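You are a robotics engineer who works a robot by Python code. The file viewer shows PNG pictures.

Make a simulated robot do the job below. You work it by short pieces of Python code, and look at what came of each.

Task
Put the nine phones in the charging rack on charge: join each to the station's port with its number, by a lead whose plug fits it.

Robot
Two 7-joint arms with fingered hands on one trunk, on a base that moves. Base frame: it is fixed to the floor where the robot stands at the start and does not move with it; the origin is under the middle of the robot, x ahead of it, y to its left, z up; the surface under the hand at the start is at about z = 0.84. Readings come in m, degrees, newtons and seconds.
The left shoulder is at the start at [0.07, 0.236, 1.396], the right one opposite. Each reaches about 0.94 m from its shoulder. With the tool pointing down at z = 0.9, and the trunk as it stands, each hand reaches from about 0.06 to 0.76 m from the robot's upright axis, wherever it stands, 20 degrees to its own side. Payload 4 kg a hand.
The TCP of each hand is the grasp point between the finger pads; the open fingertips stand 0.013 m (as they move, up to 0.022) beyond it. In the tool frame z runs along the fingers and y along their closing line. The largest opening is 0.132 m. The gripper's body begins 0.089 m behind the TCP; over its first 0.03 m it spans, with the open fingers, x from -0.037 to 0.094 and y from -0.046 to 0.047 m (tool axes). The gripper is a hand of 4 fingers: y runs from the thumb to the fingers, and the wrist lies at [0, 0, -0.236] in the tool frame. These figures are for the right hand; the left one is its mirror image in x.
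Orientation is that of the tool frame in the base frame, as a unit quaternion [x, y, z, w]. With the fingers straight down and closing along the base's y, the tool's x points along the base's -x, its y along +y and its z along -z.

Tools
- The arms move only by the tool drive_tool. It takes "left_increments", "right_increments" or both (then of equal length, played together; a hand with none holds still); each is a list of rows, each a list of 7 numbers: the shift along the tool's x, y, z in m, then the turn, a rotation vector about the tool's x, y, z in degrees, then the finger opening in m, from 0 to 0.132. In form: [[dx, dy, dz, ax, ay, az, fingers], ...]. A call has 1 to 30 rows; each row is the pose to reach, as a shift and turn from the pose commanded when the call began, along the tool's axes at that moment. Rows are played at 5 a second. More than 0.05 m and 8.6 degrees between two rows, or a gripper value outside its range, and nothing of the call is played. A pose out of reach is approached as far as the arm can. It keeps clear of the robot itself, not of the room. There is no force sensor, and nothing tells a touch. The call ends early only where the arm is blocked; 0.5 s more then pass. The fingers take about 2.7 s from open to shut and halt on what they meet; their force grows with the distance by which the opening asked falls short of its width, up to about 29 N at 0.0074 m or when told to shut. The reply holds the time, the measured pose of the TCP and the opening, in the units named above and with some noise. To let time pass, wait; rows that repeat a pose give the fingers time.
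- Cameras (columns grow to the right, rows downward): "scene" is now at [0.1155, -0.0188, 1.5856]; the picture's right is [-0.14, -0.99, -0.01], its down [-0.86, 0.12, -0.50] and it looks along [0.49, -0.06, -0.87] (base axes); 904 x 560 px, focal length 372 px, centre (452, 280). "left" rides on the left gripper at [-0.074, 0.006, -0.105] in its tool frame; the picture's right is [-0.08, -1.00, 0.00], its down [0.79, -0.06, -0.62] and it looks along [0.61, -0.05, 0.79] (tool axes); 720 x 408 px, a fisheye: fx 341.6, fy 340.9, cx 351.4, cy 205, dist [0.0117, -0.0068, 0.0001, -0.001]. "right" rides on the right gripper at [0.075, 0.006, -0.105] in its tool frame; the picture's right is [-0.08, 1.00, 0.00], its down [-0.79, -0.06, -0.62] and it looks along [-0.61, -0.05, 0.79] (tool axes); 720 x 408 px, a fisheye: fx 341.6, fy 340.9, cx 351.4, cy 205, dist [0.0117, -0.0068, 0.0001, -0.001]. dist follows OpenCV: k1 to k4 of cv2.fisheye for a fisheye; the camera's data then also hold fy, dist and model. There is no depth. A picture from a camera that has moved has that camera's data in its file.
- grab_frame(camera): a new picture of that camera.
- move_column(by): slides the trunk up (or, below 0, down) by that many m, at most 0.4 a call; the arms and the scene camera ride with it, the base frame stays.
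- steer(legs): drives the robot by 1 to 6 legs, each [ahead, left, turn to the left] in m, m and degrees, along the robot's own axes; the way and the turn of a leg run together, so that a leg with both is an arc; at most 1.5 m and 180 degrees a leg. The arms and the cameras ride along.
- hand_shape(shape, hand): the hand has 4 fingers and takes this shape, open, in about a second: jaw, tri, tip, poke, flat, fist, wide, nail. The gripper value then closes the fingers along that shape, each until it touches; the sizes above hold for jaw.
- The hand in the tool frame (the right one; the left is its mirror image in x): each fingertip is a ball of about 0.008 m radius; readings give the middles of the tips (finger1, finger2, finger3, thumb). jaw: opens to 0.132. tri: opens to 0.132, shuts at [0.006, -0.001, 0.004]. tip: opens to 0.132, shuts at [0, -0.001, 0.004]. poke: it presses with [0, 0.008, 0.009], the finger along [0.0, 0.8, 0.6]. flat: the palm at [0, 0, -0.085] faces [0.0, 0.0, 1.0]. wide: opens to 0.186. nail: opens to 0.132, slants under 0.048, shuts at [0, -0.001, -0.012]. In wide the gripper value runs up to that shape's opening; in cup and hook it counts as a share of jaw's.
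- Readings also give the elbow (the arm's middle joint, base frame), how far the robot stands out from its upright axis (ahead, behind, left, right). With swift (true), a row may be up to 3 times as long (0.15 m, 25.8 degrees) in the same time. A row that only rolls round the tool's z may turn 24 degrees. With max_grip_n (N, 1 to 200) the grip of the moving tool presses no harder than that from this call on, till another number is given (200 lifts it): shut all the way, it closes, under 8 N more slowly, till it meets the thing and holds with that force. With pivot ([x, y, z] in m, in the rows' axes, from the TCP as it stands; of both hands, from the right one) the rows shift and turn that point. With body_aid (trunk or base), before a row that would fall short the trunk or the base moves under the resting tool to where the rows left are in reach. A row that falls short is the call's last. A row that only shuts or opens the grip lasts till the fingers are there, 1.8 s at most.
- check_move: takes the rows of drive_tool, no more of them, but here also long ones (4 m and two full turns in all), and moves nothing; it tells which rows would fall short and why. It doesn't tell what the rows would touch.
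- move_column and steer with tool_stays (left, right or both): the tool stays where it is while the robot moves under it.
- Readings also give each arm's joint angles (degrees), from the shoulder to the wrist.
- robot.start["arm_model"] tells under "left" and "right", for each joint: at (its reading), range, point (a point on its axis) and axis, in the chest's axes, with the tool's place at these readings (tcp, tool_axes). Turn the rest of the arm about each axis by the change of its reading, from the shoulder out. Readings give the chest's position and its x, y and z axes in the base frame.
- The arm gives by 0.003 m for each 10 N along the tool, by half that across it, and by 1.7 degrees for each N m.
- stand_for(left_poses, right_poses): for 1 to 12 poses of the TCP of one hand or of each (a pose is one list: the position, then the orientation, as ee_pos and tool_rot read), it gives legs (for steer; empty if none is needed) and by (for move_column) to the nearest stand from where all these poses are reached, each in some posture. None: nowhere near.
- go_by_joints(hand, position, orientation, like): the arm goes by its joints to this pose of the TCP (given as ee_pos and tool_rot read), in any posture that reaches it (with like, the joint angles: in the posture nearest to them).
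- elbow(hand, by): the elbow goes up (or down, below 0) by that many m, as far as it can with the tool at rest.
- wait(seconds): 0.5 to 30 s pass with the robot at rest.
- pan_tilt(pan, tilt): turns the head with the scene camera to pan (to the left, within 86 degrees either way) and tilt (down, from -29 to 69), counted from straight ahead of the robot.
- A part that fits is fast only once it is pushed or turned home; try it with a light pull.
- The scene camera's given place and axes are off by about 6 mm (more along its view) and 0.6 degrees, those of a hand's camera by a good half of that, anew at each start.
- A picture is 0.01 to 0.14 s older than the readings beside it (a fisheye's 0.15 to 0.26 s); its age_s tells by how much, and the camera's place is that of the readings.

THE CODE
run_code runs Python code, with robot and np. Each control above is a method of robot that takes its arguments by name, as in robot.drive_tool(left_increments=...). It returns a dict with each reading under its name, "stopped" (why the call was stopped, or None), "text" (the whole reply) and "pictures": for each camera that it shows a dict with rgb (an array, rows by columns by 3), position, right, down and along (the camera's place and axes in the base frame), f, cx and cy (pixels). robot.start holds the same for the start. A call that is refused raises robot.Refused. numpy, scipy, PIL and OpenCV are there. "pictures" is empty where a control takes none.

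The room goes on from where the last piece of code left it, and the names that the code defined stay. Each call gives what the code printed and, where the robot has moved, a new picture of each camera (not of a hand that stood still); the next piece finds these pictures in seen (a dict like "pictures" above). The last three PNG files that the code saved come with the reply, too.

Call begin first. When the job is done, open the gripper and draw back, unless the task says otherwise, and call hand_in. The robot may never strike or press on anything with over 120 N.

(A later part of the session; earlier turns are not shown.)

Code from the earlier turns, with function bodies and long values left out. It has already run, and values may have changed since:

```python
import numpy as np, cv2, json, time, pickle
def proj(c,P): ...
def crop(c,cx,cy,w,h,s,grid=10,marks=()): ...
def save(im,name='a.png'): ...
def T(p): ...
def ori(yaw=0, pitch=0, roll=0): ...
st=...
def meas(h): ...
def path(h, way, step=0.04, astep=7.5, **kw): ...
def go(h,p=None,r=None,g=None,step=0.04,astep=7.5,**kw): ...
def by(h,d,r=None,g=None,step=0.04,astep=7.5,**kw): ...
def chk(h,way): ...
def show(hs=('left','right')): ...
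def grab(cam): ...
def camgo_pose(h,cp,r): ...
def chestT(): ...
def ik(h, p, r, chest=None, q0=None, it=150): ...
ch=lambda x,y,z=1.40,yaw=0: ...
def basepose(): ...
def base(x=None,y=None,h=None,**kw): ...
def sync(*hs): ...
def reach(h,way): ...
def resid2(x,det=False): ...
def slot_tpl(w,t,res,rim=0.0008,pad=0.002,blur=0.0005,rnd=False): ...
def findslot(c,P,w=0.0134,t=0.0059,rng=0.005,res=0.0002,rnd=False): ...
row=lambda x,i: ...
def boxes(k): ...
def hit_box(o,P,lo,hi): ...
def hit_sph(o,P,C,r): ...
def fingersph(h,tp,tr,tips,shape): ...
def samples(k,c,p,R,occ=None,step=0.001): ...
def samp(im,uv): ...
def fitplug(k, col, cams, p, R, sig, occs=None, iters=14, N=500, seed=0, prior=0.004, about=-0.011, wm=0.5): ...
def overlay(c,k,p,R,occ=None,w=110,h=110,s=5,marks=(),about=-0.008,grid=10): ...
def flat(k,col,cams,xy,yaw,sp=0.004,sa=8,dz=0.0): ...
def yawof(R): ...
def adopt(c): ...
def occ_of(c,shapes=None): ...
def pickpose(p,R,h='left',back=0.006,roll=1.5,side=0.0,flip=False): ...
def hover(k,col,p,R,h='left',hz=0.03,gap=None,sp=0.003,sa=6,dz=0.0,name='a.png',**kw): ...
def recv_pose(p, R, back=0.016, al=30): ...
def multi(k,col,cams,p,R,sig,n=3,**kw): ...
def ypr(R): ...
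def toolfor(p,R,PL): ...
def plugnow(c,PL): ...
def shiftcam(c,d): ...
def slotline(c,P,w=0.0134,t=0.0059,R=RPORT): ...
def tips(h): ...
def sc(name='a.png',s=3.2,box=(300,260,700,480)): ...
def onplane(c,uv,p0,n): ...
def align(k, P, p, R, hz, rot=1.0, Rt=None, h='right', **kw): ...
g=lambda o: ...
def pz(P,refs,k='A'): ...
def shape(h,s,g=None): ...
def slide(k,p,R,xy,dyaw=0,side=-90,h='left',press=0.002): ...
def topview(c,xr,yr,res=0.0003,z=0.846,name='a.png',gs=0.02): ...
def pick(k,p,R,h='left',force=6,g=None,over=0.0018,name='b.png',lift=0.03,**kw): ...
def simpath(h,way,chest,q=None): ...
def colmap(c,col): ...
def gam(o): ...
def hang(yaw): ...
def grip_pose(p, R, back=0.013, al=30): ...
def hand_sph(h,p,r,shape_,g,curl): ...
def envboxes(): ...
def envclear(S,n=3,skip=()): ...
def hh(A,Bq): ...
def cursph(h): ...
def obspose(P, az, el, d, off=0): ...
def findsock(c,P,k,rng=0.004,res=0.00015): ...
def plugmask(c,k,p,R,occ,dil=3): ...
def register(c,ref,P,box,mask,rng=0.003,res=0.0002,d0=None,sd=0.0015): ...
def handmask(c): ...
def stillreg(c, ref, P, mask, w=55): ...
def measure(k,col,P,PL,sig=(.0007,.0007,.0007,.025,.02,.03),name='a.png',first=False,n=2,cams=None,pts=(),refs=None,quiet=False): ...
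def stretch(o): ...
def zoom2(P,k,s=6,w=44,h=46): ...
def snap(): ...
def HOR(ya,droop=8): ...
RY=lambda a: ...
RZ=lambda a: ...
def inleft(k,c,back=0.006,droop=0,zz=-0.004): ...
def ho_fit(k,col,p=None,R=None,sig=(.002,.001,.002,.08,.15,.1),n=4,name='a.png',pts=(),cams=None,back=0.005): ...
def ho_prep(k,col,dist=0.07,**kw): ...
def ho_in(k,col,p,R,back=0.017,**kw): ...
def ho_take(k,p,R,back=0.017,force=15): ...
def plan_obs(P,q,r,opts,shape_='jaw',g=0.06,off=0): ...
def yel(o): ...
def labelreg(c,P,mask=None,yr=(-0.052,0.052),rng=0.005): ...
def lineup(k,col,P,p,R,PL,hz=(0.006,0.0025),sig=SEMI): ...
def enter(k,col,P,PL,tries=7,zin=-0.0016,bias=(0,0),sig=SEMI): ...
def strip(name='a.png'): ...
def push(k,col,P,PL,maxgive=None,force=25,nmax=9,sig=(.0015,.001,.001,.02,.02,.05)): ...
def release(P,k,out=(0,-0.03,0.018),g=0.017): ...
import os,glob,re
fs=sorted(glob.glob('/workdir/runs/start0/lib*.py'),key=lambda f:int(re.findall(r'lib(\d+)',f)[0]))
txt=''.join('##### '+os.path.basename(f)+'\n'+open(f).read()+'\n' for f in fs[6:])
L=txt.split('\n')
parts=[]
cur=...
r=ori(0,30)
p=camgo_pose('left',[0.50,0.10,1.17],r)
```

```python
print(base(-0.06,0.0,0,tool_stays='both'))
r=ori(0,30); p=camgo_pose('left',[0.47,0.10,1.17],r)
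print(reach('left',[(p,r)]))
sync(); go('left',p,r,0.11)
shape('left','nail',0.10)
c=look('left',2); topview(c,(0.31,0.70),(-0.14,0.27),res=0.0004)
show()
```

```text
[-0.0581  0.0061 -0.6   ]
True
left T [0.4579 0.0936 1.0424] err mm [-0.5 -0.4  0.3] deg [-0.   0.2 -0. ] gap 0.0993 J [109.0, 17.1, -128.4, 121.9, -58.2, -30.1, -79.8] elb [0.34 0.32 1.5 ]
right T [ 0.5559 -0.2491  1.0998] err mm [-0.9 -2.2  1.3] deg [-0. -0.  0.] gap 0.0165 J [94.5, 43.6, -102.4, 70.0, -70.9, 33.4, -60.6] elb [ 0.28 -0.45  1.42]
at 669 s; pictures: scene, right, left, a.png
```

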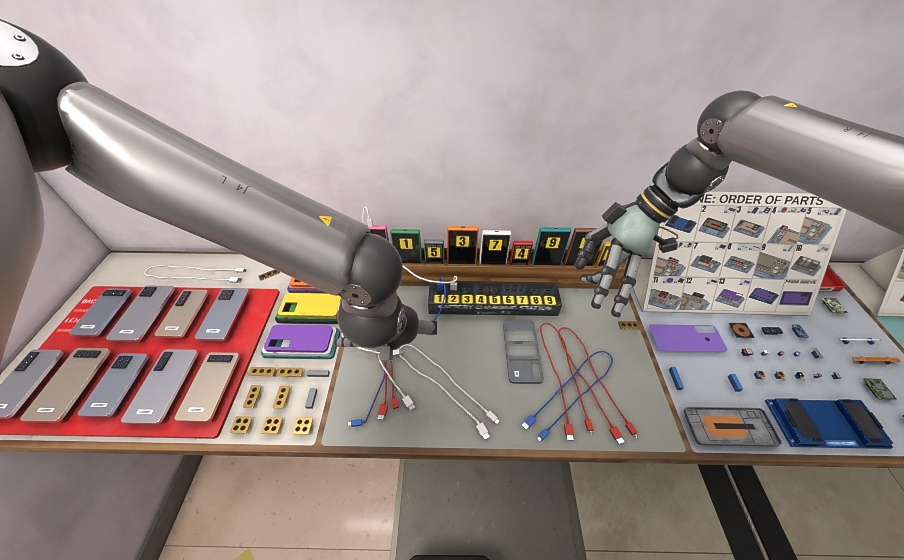

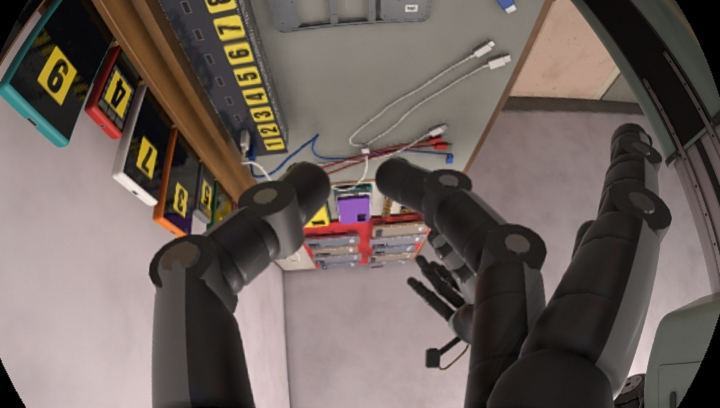

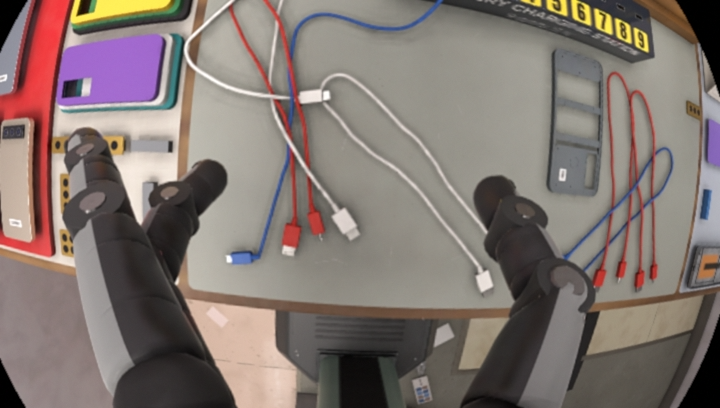

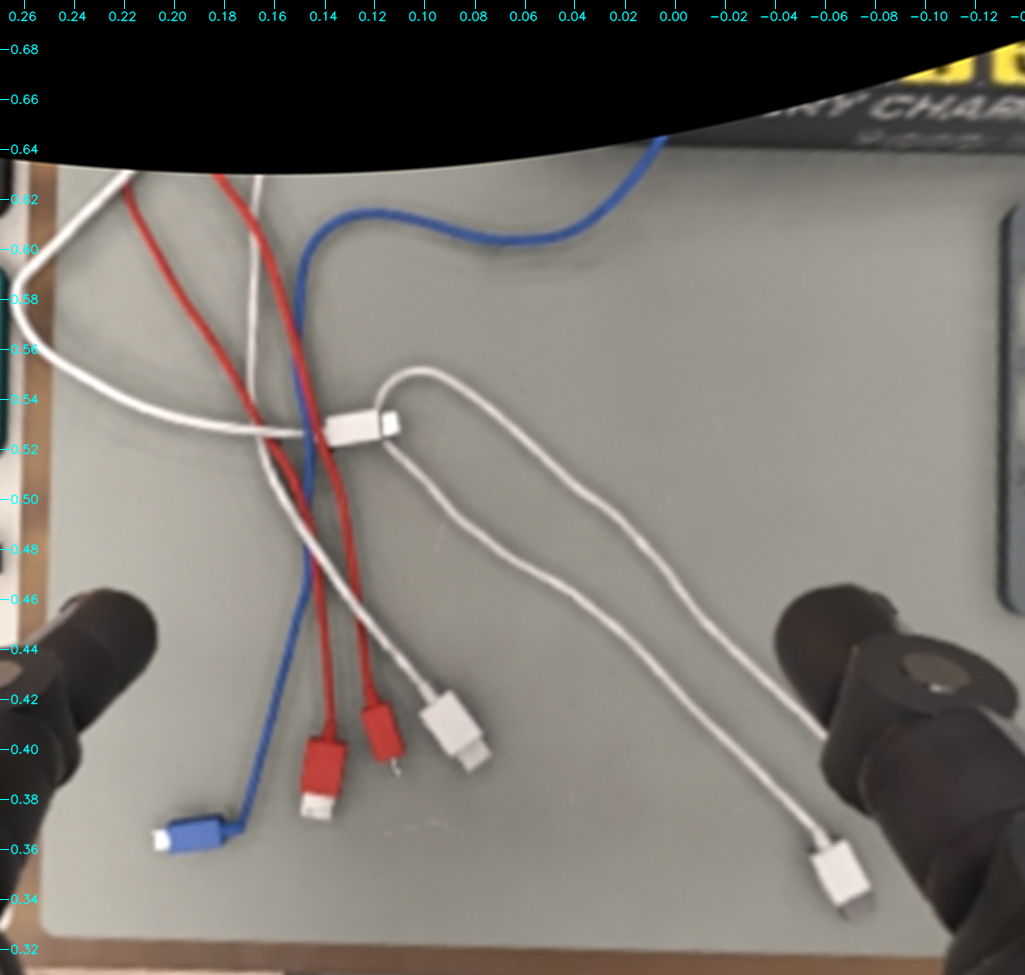

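```python
p,R,s=flat('M','blue',[c],(0.366,0.191),96); print(p,yawof(R),s)
q,r=pickpose(p,R,roll=3)
for bx,by_ in ((-0.06,0.0),(-0.12,0.05),(-0.12,0.15),(-0.06,0.15)):
    print(bx,by_,ik('left',q+[0,0,0.84],r,ch(bx,by_,1.4)),ik('left',[0.33,-0.10,0.98],ori(96,0),ch(bx,by_,1.4)),ik('left',[0.53,0.11,1.06],ori(35,0),ch(bx,by_,1.4)))
print(envclear(hand_sph('left',q+[0,0,0.86],r,'nail',0.02,None)))
print(chk('left',[(q+[0,0,0.97],r),(q+[0,0,0.84],r)]))
```

```text
[0.3648 0.202  0.8455] 98.85060707700228 1.6184582549904871
-0.06 0.0 (array([  74.,   36., -115.,   99.,  -59.,  -15.,  -20.]), 0.0, 25) (array([  96.,  -10., -116.,   94.,  -63.,    4.,   20.]), 0.0, 13) (array([ 107.,   14., -124.,   83.,  -63.,   20.,  -77.]), 0.0, 21)
-0.12 0.05 (array([  76.,   24., -116.,   85.,  -59.,   -7.,  -20.]), 0.0, 25) (array([  92.,  -18., -115.,   72.,  -67.,   10.,    8.]), 0.0, 5) (array([ 102.,   -0., -126.,   57.,  -65.,   29.,  -85.]), 0.0, 19)
-0.12 0.15 (array([  76.,    9., -116.,   76.,  -60.,   -4.,  -13.]), 0.0, 24) (array([  85.,  -23., -112.,   43.,  -74.,   11.,   -3.]), 0.1547, 0) (array([  99.,  -19., -136.,   38.,  -62.,   43.,  -81.]), 0.0, 4)
-0.06 0.15 (array([  75.,   12., -117.,   89.,  -60.,  -11.,   -4.]), 0.0, 24) (array([  82.,  -23., -104.,   55.,  -78.,    0.,    4.]), 0.1154, 0) (array([ 104.,   -8., -123.,   64.,  -64.,   27.,  -71.]), 0.0, 15)
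[(18, 'table'), (98, 'cases'), (176, 'dummy')]
every row is in reach
left fingertips at the last pose, as now bent (base frame): [[0.31, 0.118, 0.857], [0.348, 0.089, 0.838], [0.303, 0.072, 0.857], [0.464, 0.072, 0.833]]
at 669 s; pictures: scene
```

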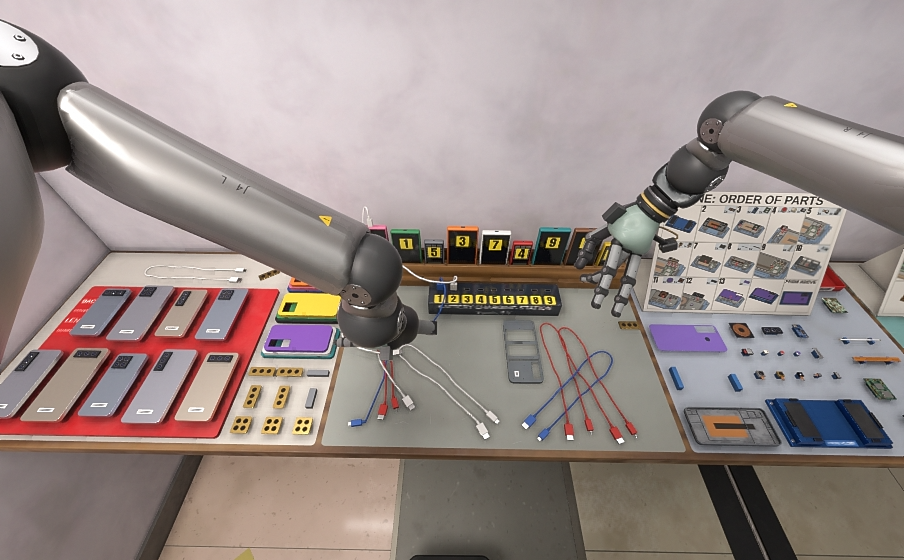

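```python
go('left',q+[0,0,0.93],r,0.022)
p,R=hover('M','blue',p,R,roll=3,back=0.005)
print(tips('left'))
```

```text
plug [0.3656 0.2035 0.8455] 98.0 score 1.32 moved [ 0.8  1.4 -0. ]
(0.0219, [[-23, 103, -12], [0, 19, -11], [24, 100, -10], [0, -20, -12]])
at 674 s; pictures: scene, left, a.png
```

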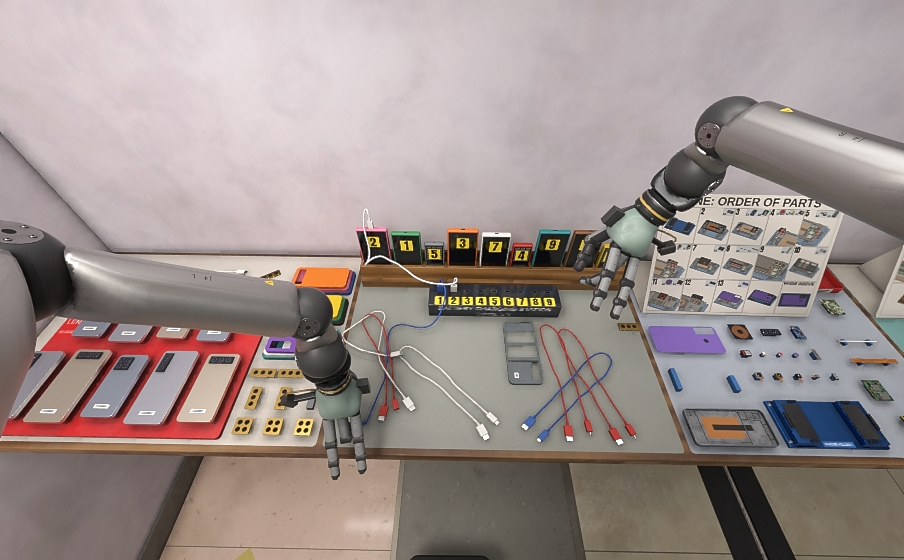

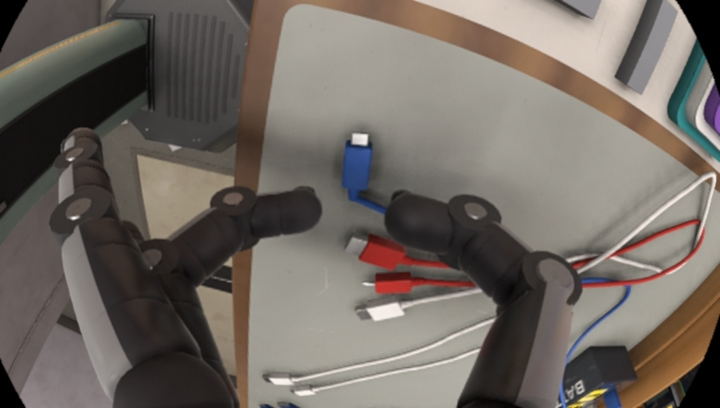

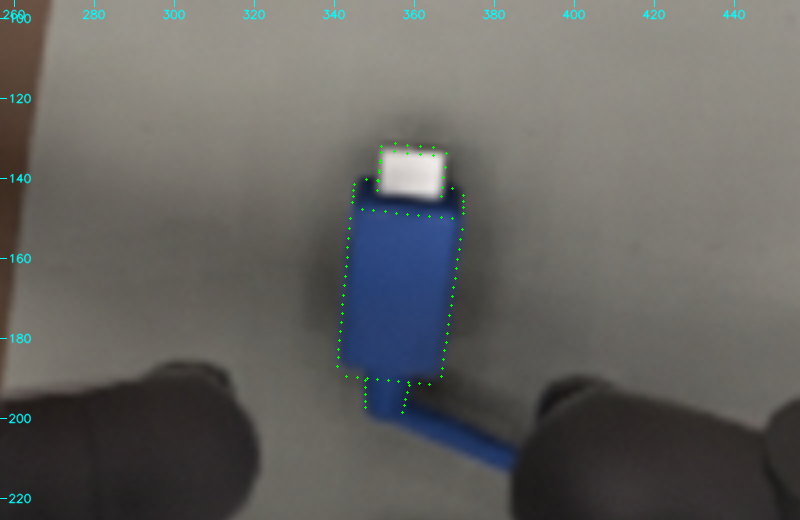

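```python
g=pick('M',p,R,roll=3,back=0.005); print(g)
```

```text
down [ 1.   0.1 -1.5] [0.3663 0.1985 0.8367] (0.0217, [[-23, 103, -12], [0, 19, -11], [24, 100, -10], [0, -20, -12]])
shut (0.0076, [[-23, 84, 0], [0, 10, -11], [23, 88, 0], [0, -14, -14]])
lifted (0.0075, [[-22, 79, 2], [0, 10, -11], [23, 89, -1], [0, -14, -14]])
0.0075
at 681 s; pictures: scene, left, b.png
```

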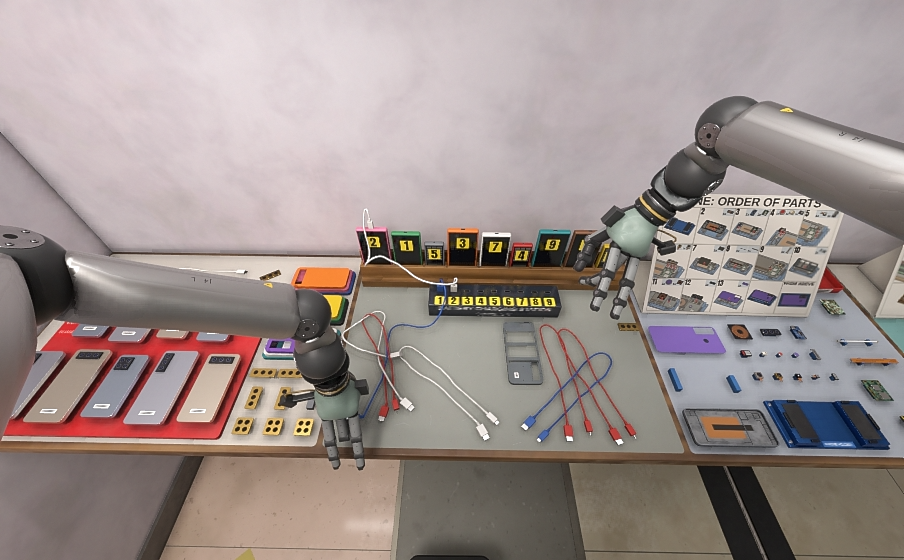

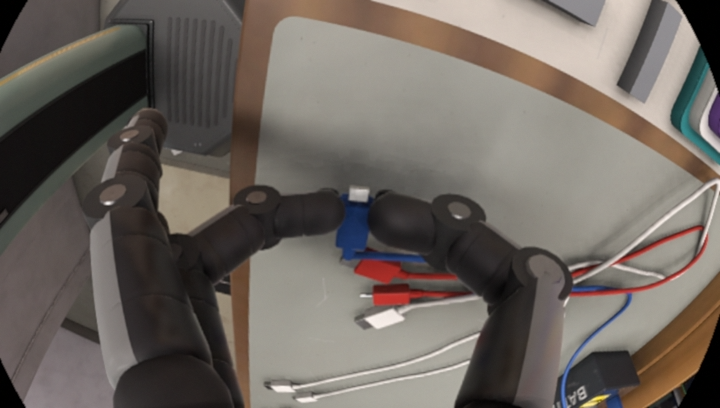

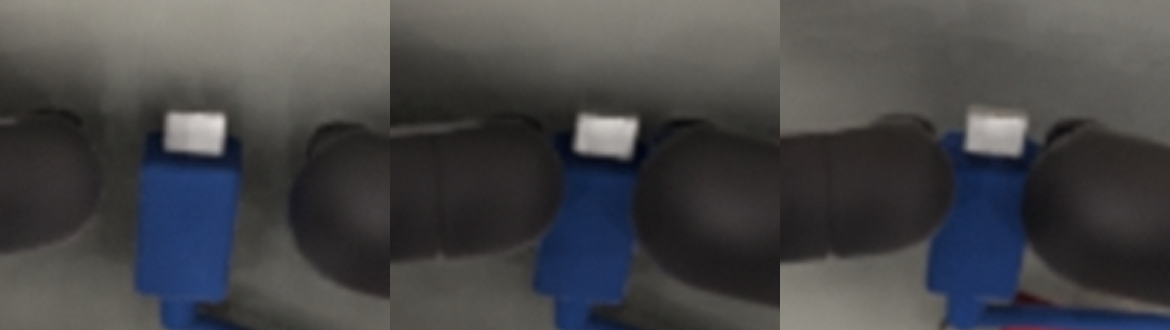

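```python
sync('left')
path('left',[([0.33,0.17,0.905],None,None),([0.32,0.08,0.915],None,None),([0.33,0.0,0.93],None,None)],step=0.012)
print(tips('left')); c=sc('a.png',s=4,box=(320,230,600,460))
```

```text
(0.0075, [[-22, 79, 2], [1, 10, -11], [23, 89, -1], [0, -14, -14]])
at 685 s; pictures: scene, left, a.png
```

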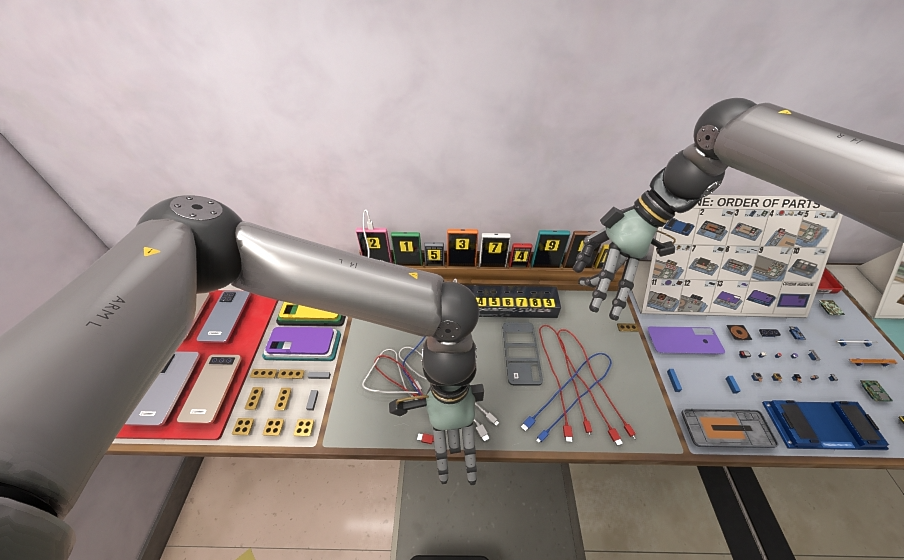

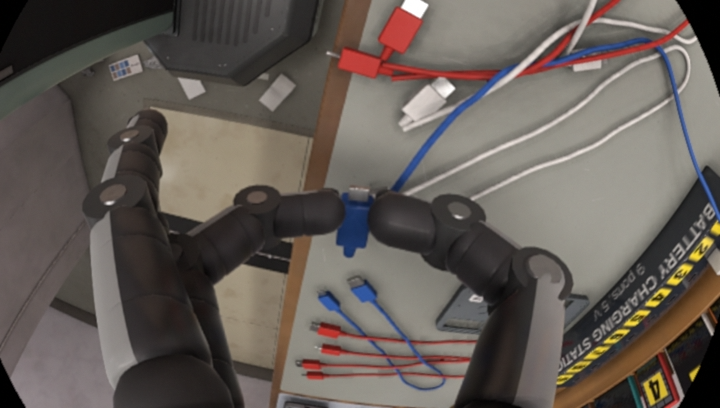

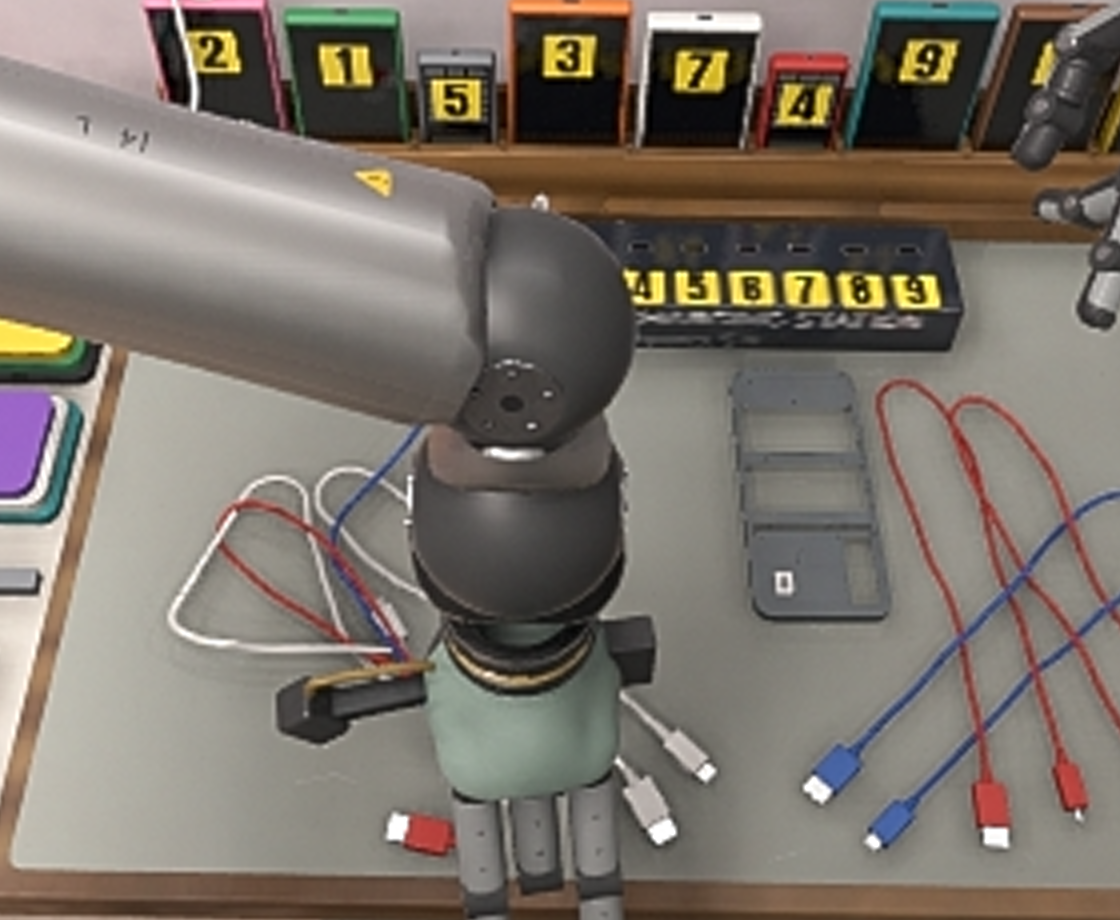

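```python
cl=look('left',2); cr=grab('right',2)
u=proj(cr,[0.42,0.06,0.86]); print(u)
save(crop(cr,u[0],u[1],220,140,5,20),'a.png')
save(crop(cl,520,110,400,220,3,20),'b.png')
```

```text
[436.0067 126.99  ]
at 686 s; pictures: scene, a.png, b.png
```

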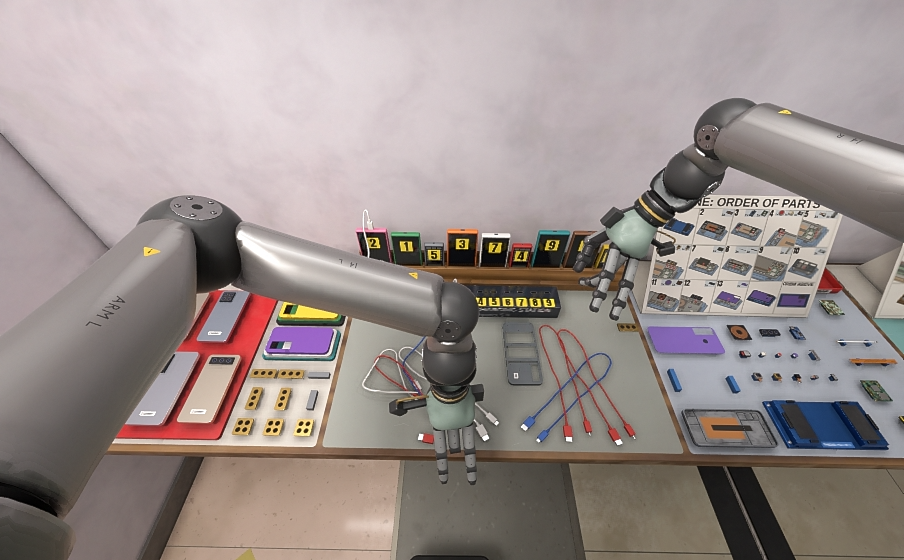

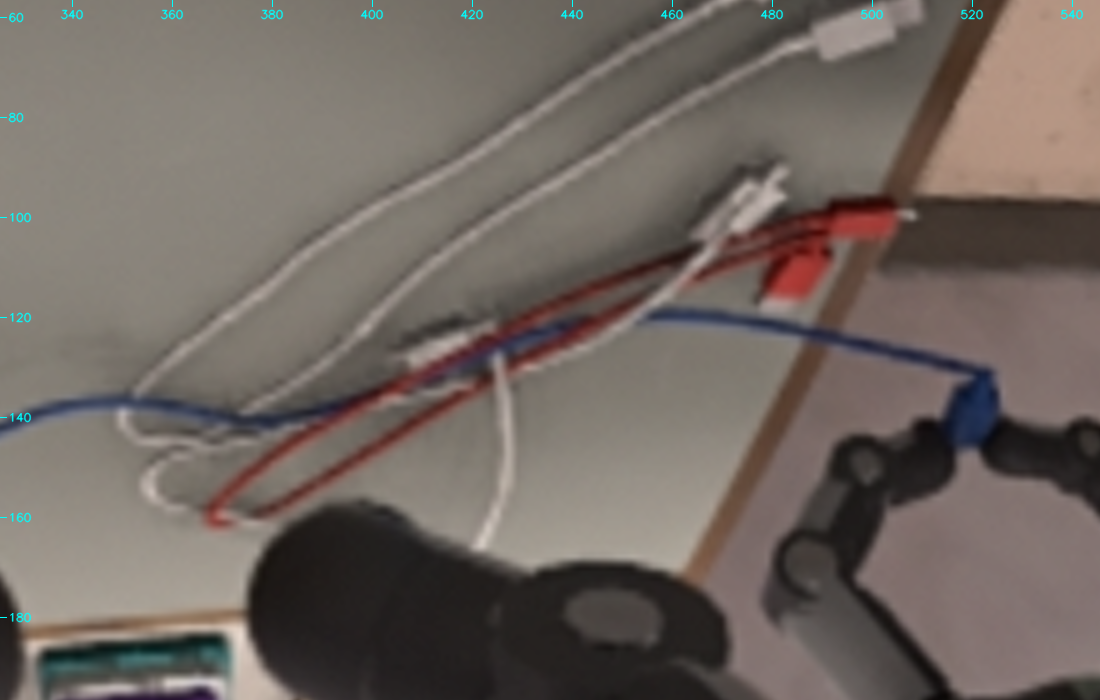

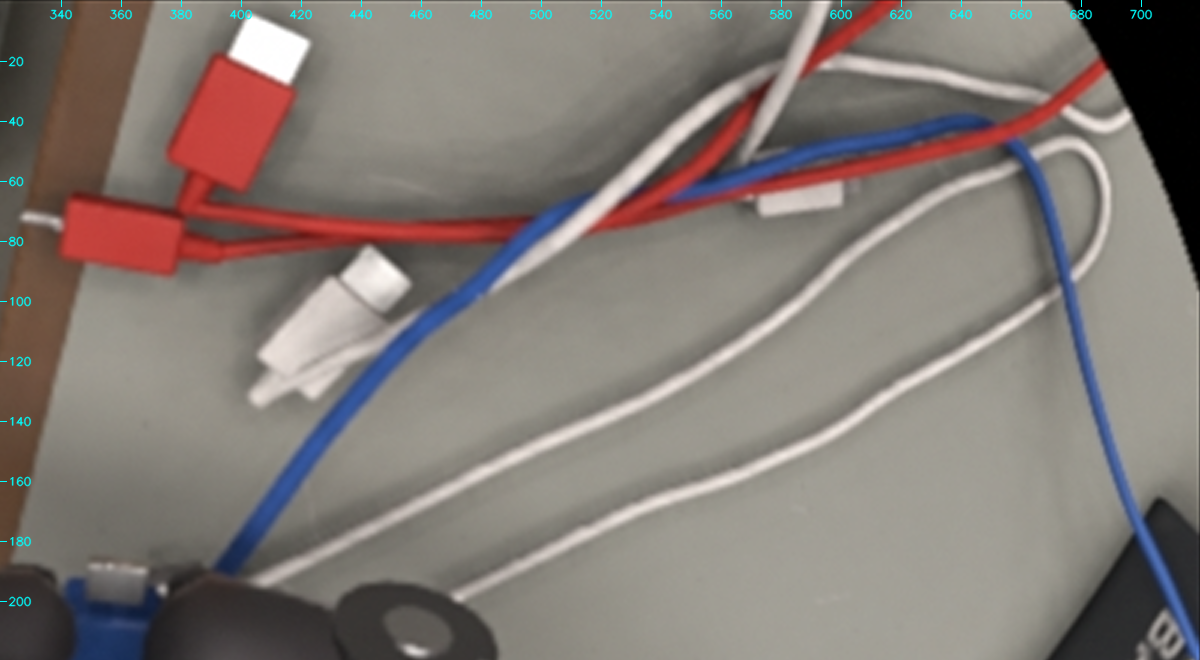

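```python
sync('left')
path('left',[([0.38,0.05,0.96],None,None),([0.42,0.13,0.97],None,None),([0.43,0.21,0.94],None,None)],step=0.012)
print(tips('left')); c=sc('a.png',s=4,box=(300,230,580,460))
```

```text
(0.0071, [[-23, 79, 5], [1, 10, -11], [23, 89, -1], [0, -15, -11]])
at 691 s; pictures: scene, left, a.png
```

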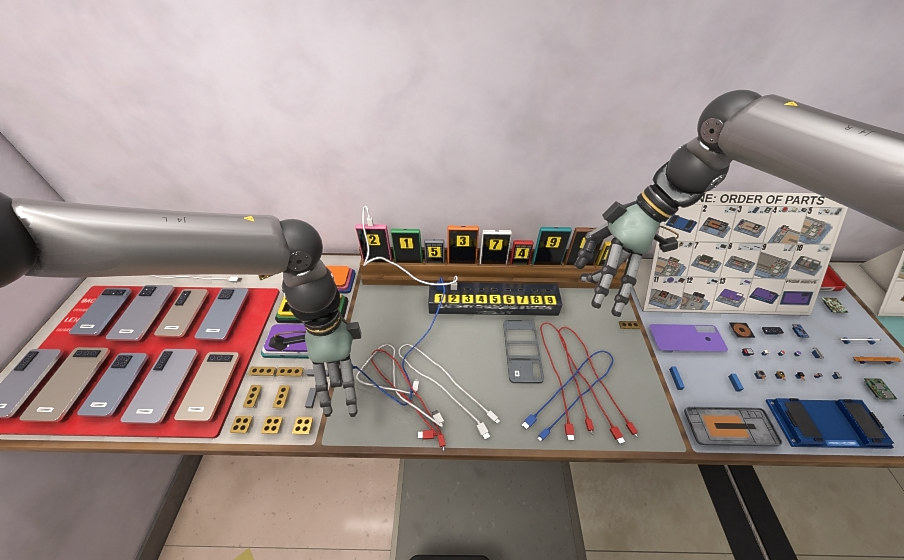

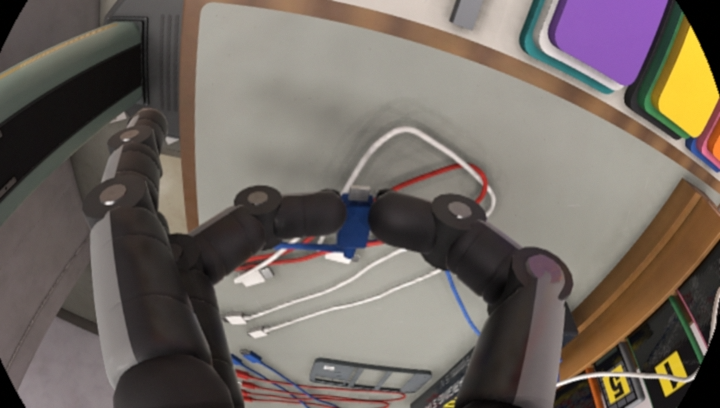

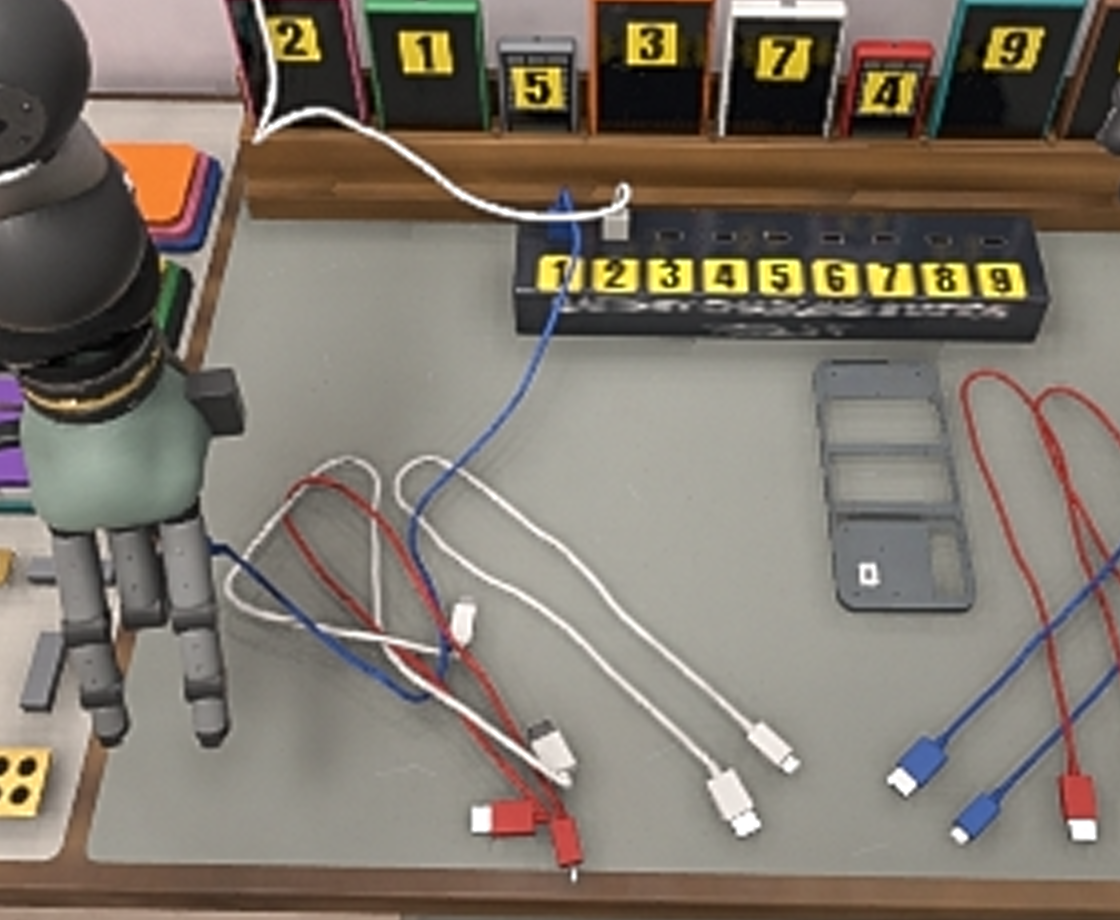

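```python
sync('left')
path('left',[([0.385,0.212,0.89],None,None),([0.38,0.21,0.855],None,None)],step=0.012)
adopt(look('left')); go('left',[0.38,0.21,0.8415],step=0.004); go('left',g=0.024); by('left',[0,0,0.05],step=0.012)
r=ori(60,20); p=camgo_pose('left',[0.42,0.10,1.10],r)
go('left',p,r,0.10)
c=look('left',2); topview(c,(0.30,0.60),(-0.14,0.27),res=0.0004)
```

```text
at 701 s; pictures: scene, left, a.png
```

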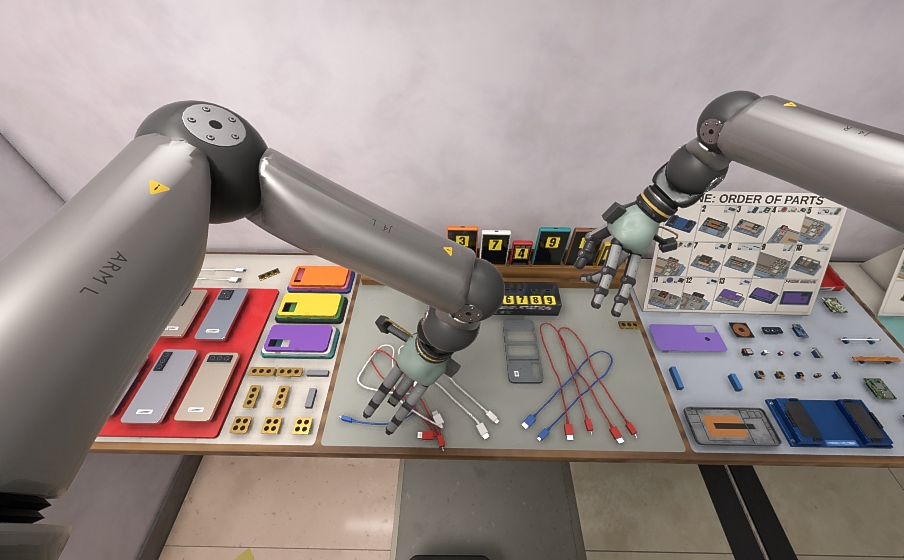

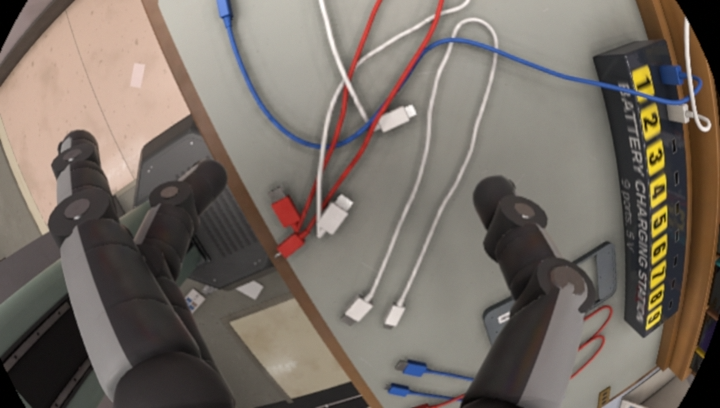

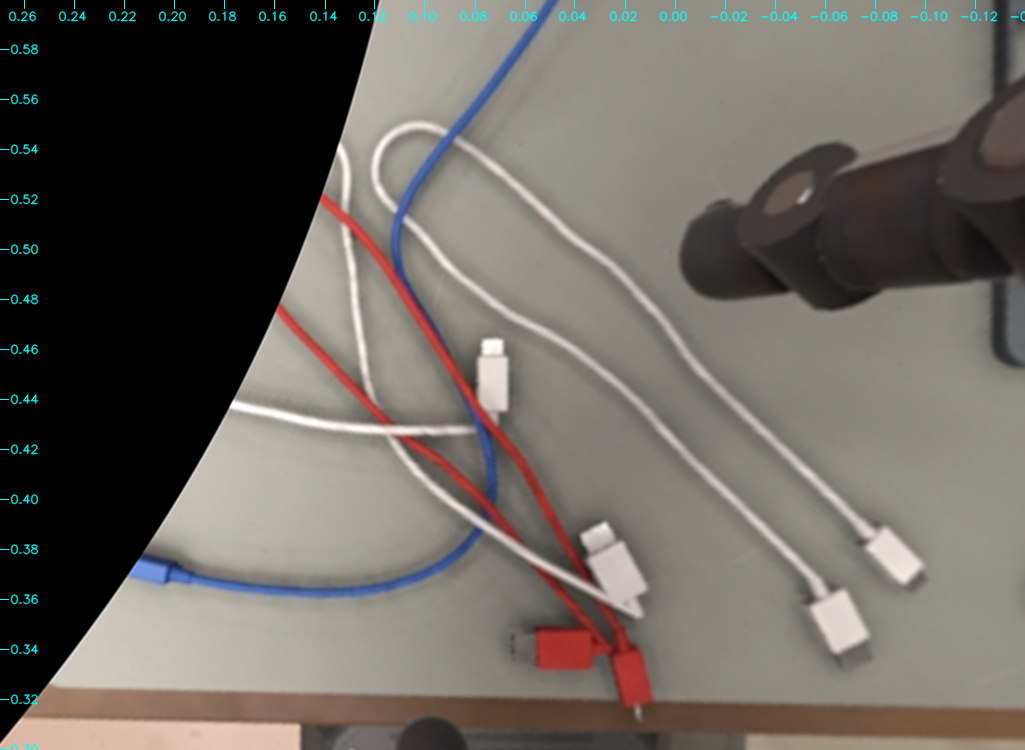

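```python
p,R,s=flat('A','white',[c],(0.351,-0.065),208); print(p,yawof(R),s)
q,r=pickpose(p,R,roll=3)
print(base(-0.08,-0.12,0,tool_stays='right'))
sync()
way=[(T(meas('left')[0])*[1,1,0]+[0,0,0.99],ori(120,0),0.024),(q+[0,0,0.95],r,0.024)]
print(chk('left',way)); print(ik('left',q+[0,0,0.84],r))
path('left',way)
p,R=hover('A','white',p,R,roll=3,back=0.005,gap=0.023)
```

```text
[ 0.3428 -0.0684  0.8458] -153.12160330829087 1.4184008554185465
[-0.0813 -0.1229 -0.4   ]
every row is in reach
left fingertips at the last pose, as now bent (base frame): [[0.307, -0.271, 0.967], [0.322, -0.224, 0.947], [0.353, -0.264, 0.966], [0.303, -0.109, 0.942]]
(array([  73.,   16., -115.,   94.,  -59.,  -20.,  104.]), 0.0, 25)
plug [ 0.3413 -0.0697  0.8458] -152.7 score 1.1 moved [-1.5 -1.3 -0. ]
at 711 s; pictures: scene, right, left, a.png
```

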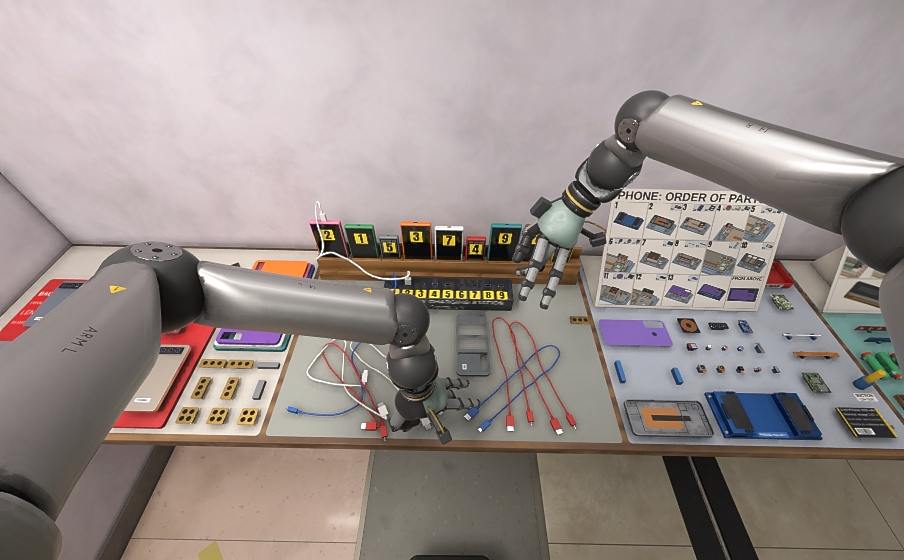

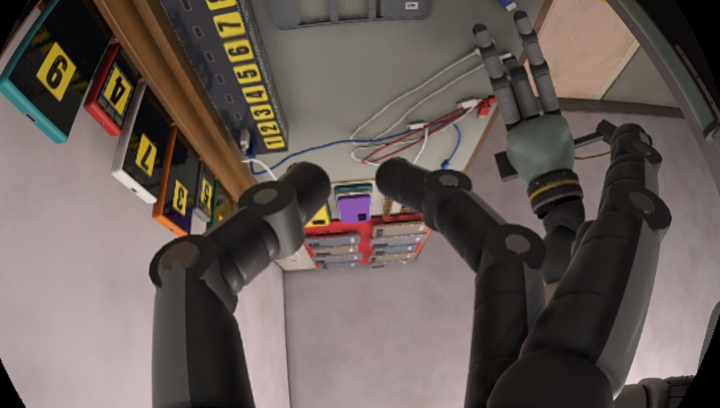

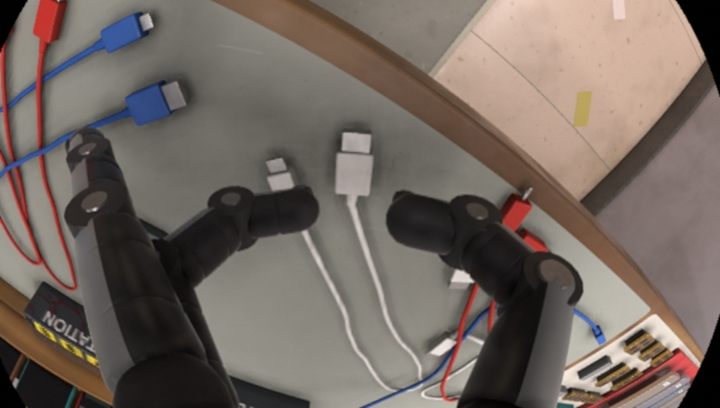

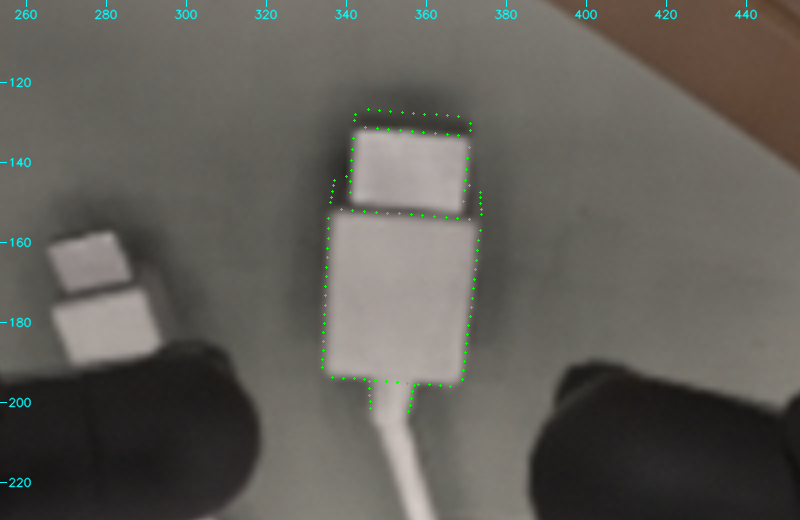

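```python
pc,Rc,s=flat('C','white',[st.c],(0.375,-0.089),222); print('C',pc,yawof(Rc),s,'rel',np.round(R.inv().apply(pc-p)*1000,1))
g=pick('A',p,R,roll=3,back=0.005); print(g)
```

```text
C [ 0.3698 -0.0934  0.8455] -134.9749841792576 0.46739656263377666 rel [-14.5  34.1  -0.3]
down [ 1.5 -2.5  0.8] [ 0.3477 -0.0708  0.839 ] (0.0233, [[-23, 101, -11], [0, 20, -12], [22, 101, -11], [0, -21, -13]])
shut (0.013, [[-22, 96, -7], [1, 13, -12], [23, 87, -1], [0, -16, -13]])
lifted (0.0129, [[-23, 90, -2], [1, 13, -12], [23, 83, 2], [0, -16, -13]])
0.0129
at 718 s; pictures: scene, left, b.png
```

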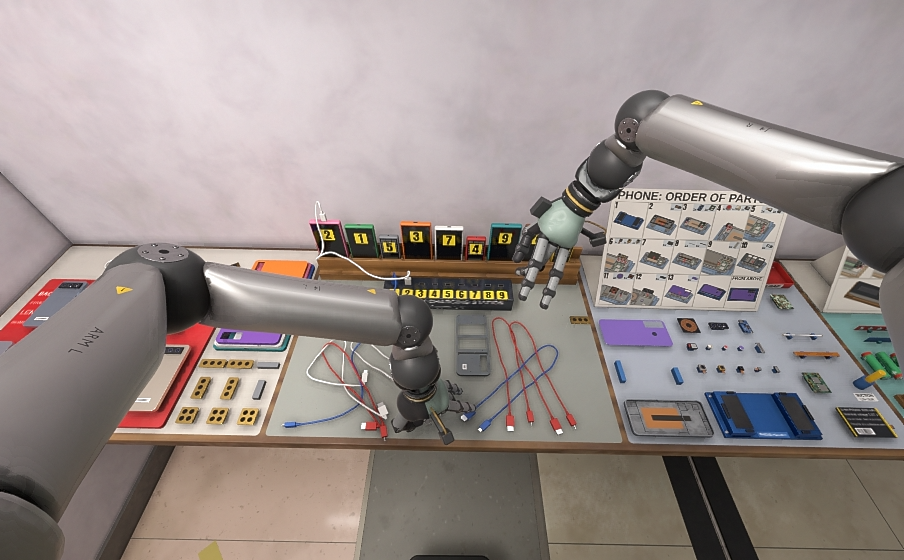

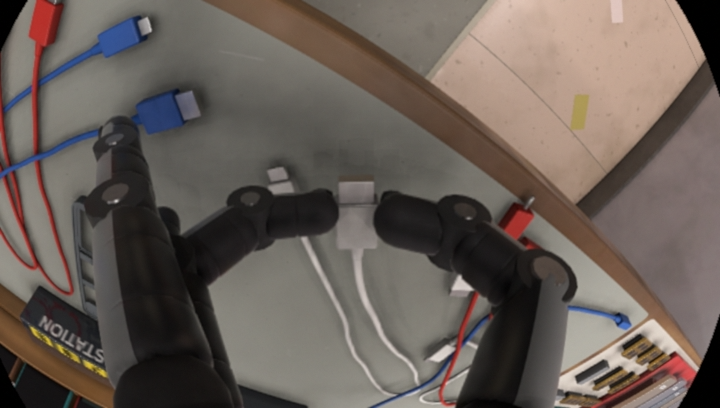

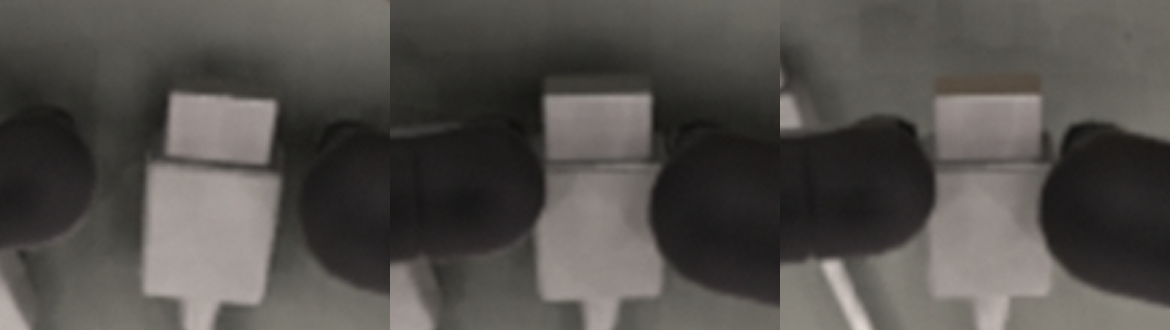

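```python
sync('left')
way=[([0.35,-0.10,0.93],ori(180,0),None),([0.37,-0.20,1.02],ori(130,0),None)]
print(chk('left',way)[:200])
go('right',[0.55,-0.40,1.15],step=0.03)
path('left',way,step=0.012,astep=5)
print(tips('left')); c=sc('a.png',s=4,box=(280,230,560,460))
```

```text
every row is in reach
left fingertips at the last pose, as now bent (base frame): [[0.204, -0.313, 1.021], [0.284, -0.304, 1.031], [0.228, -0.353, 1.017], [0.31, -0.292, 1.032]]
(0.0108, [[-23, 87, 0], [0, 13, -10], [23, 78, 3], [0, -16, -13]])
at 725 s; pictures: scene, right, left, a.png
```

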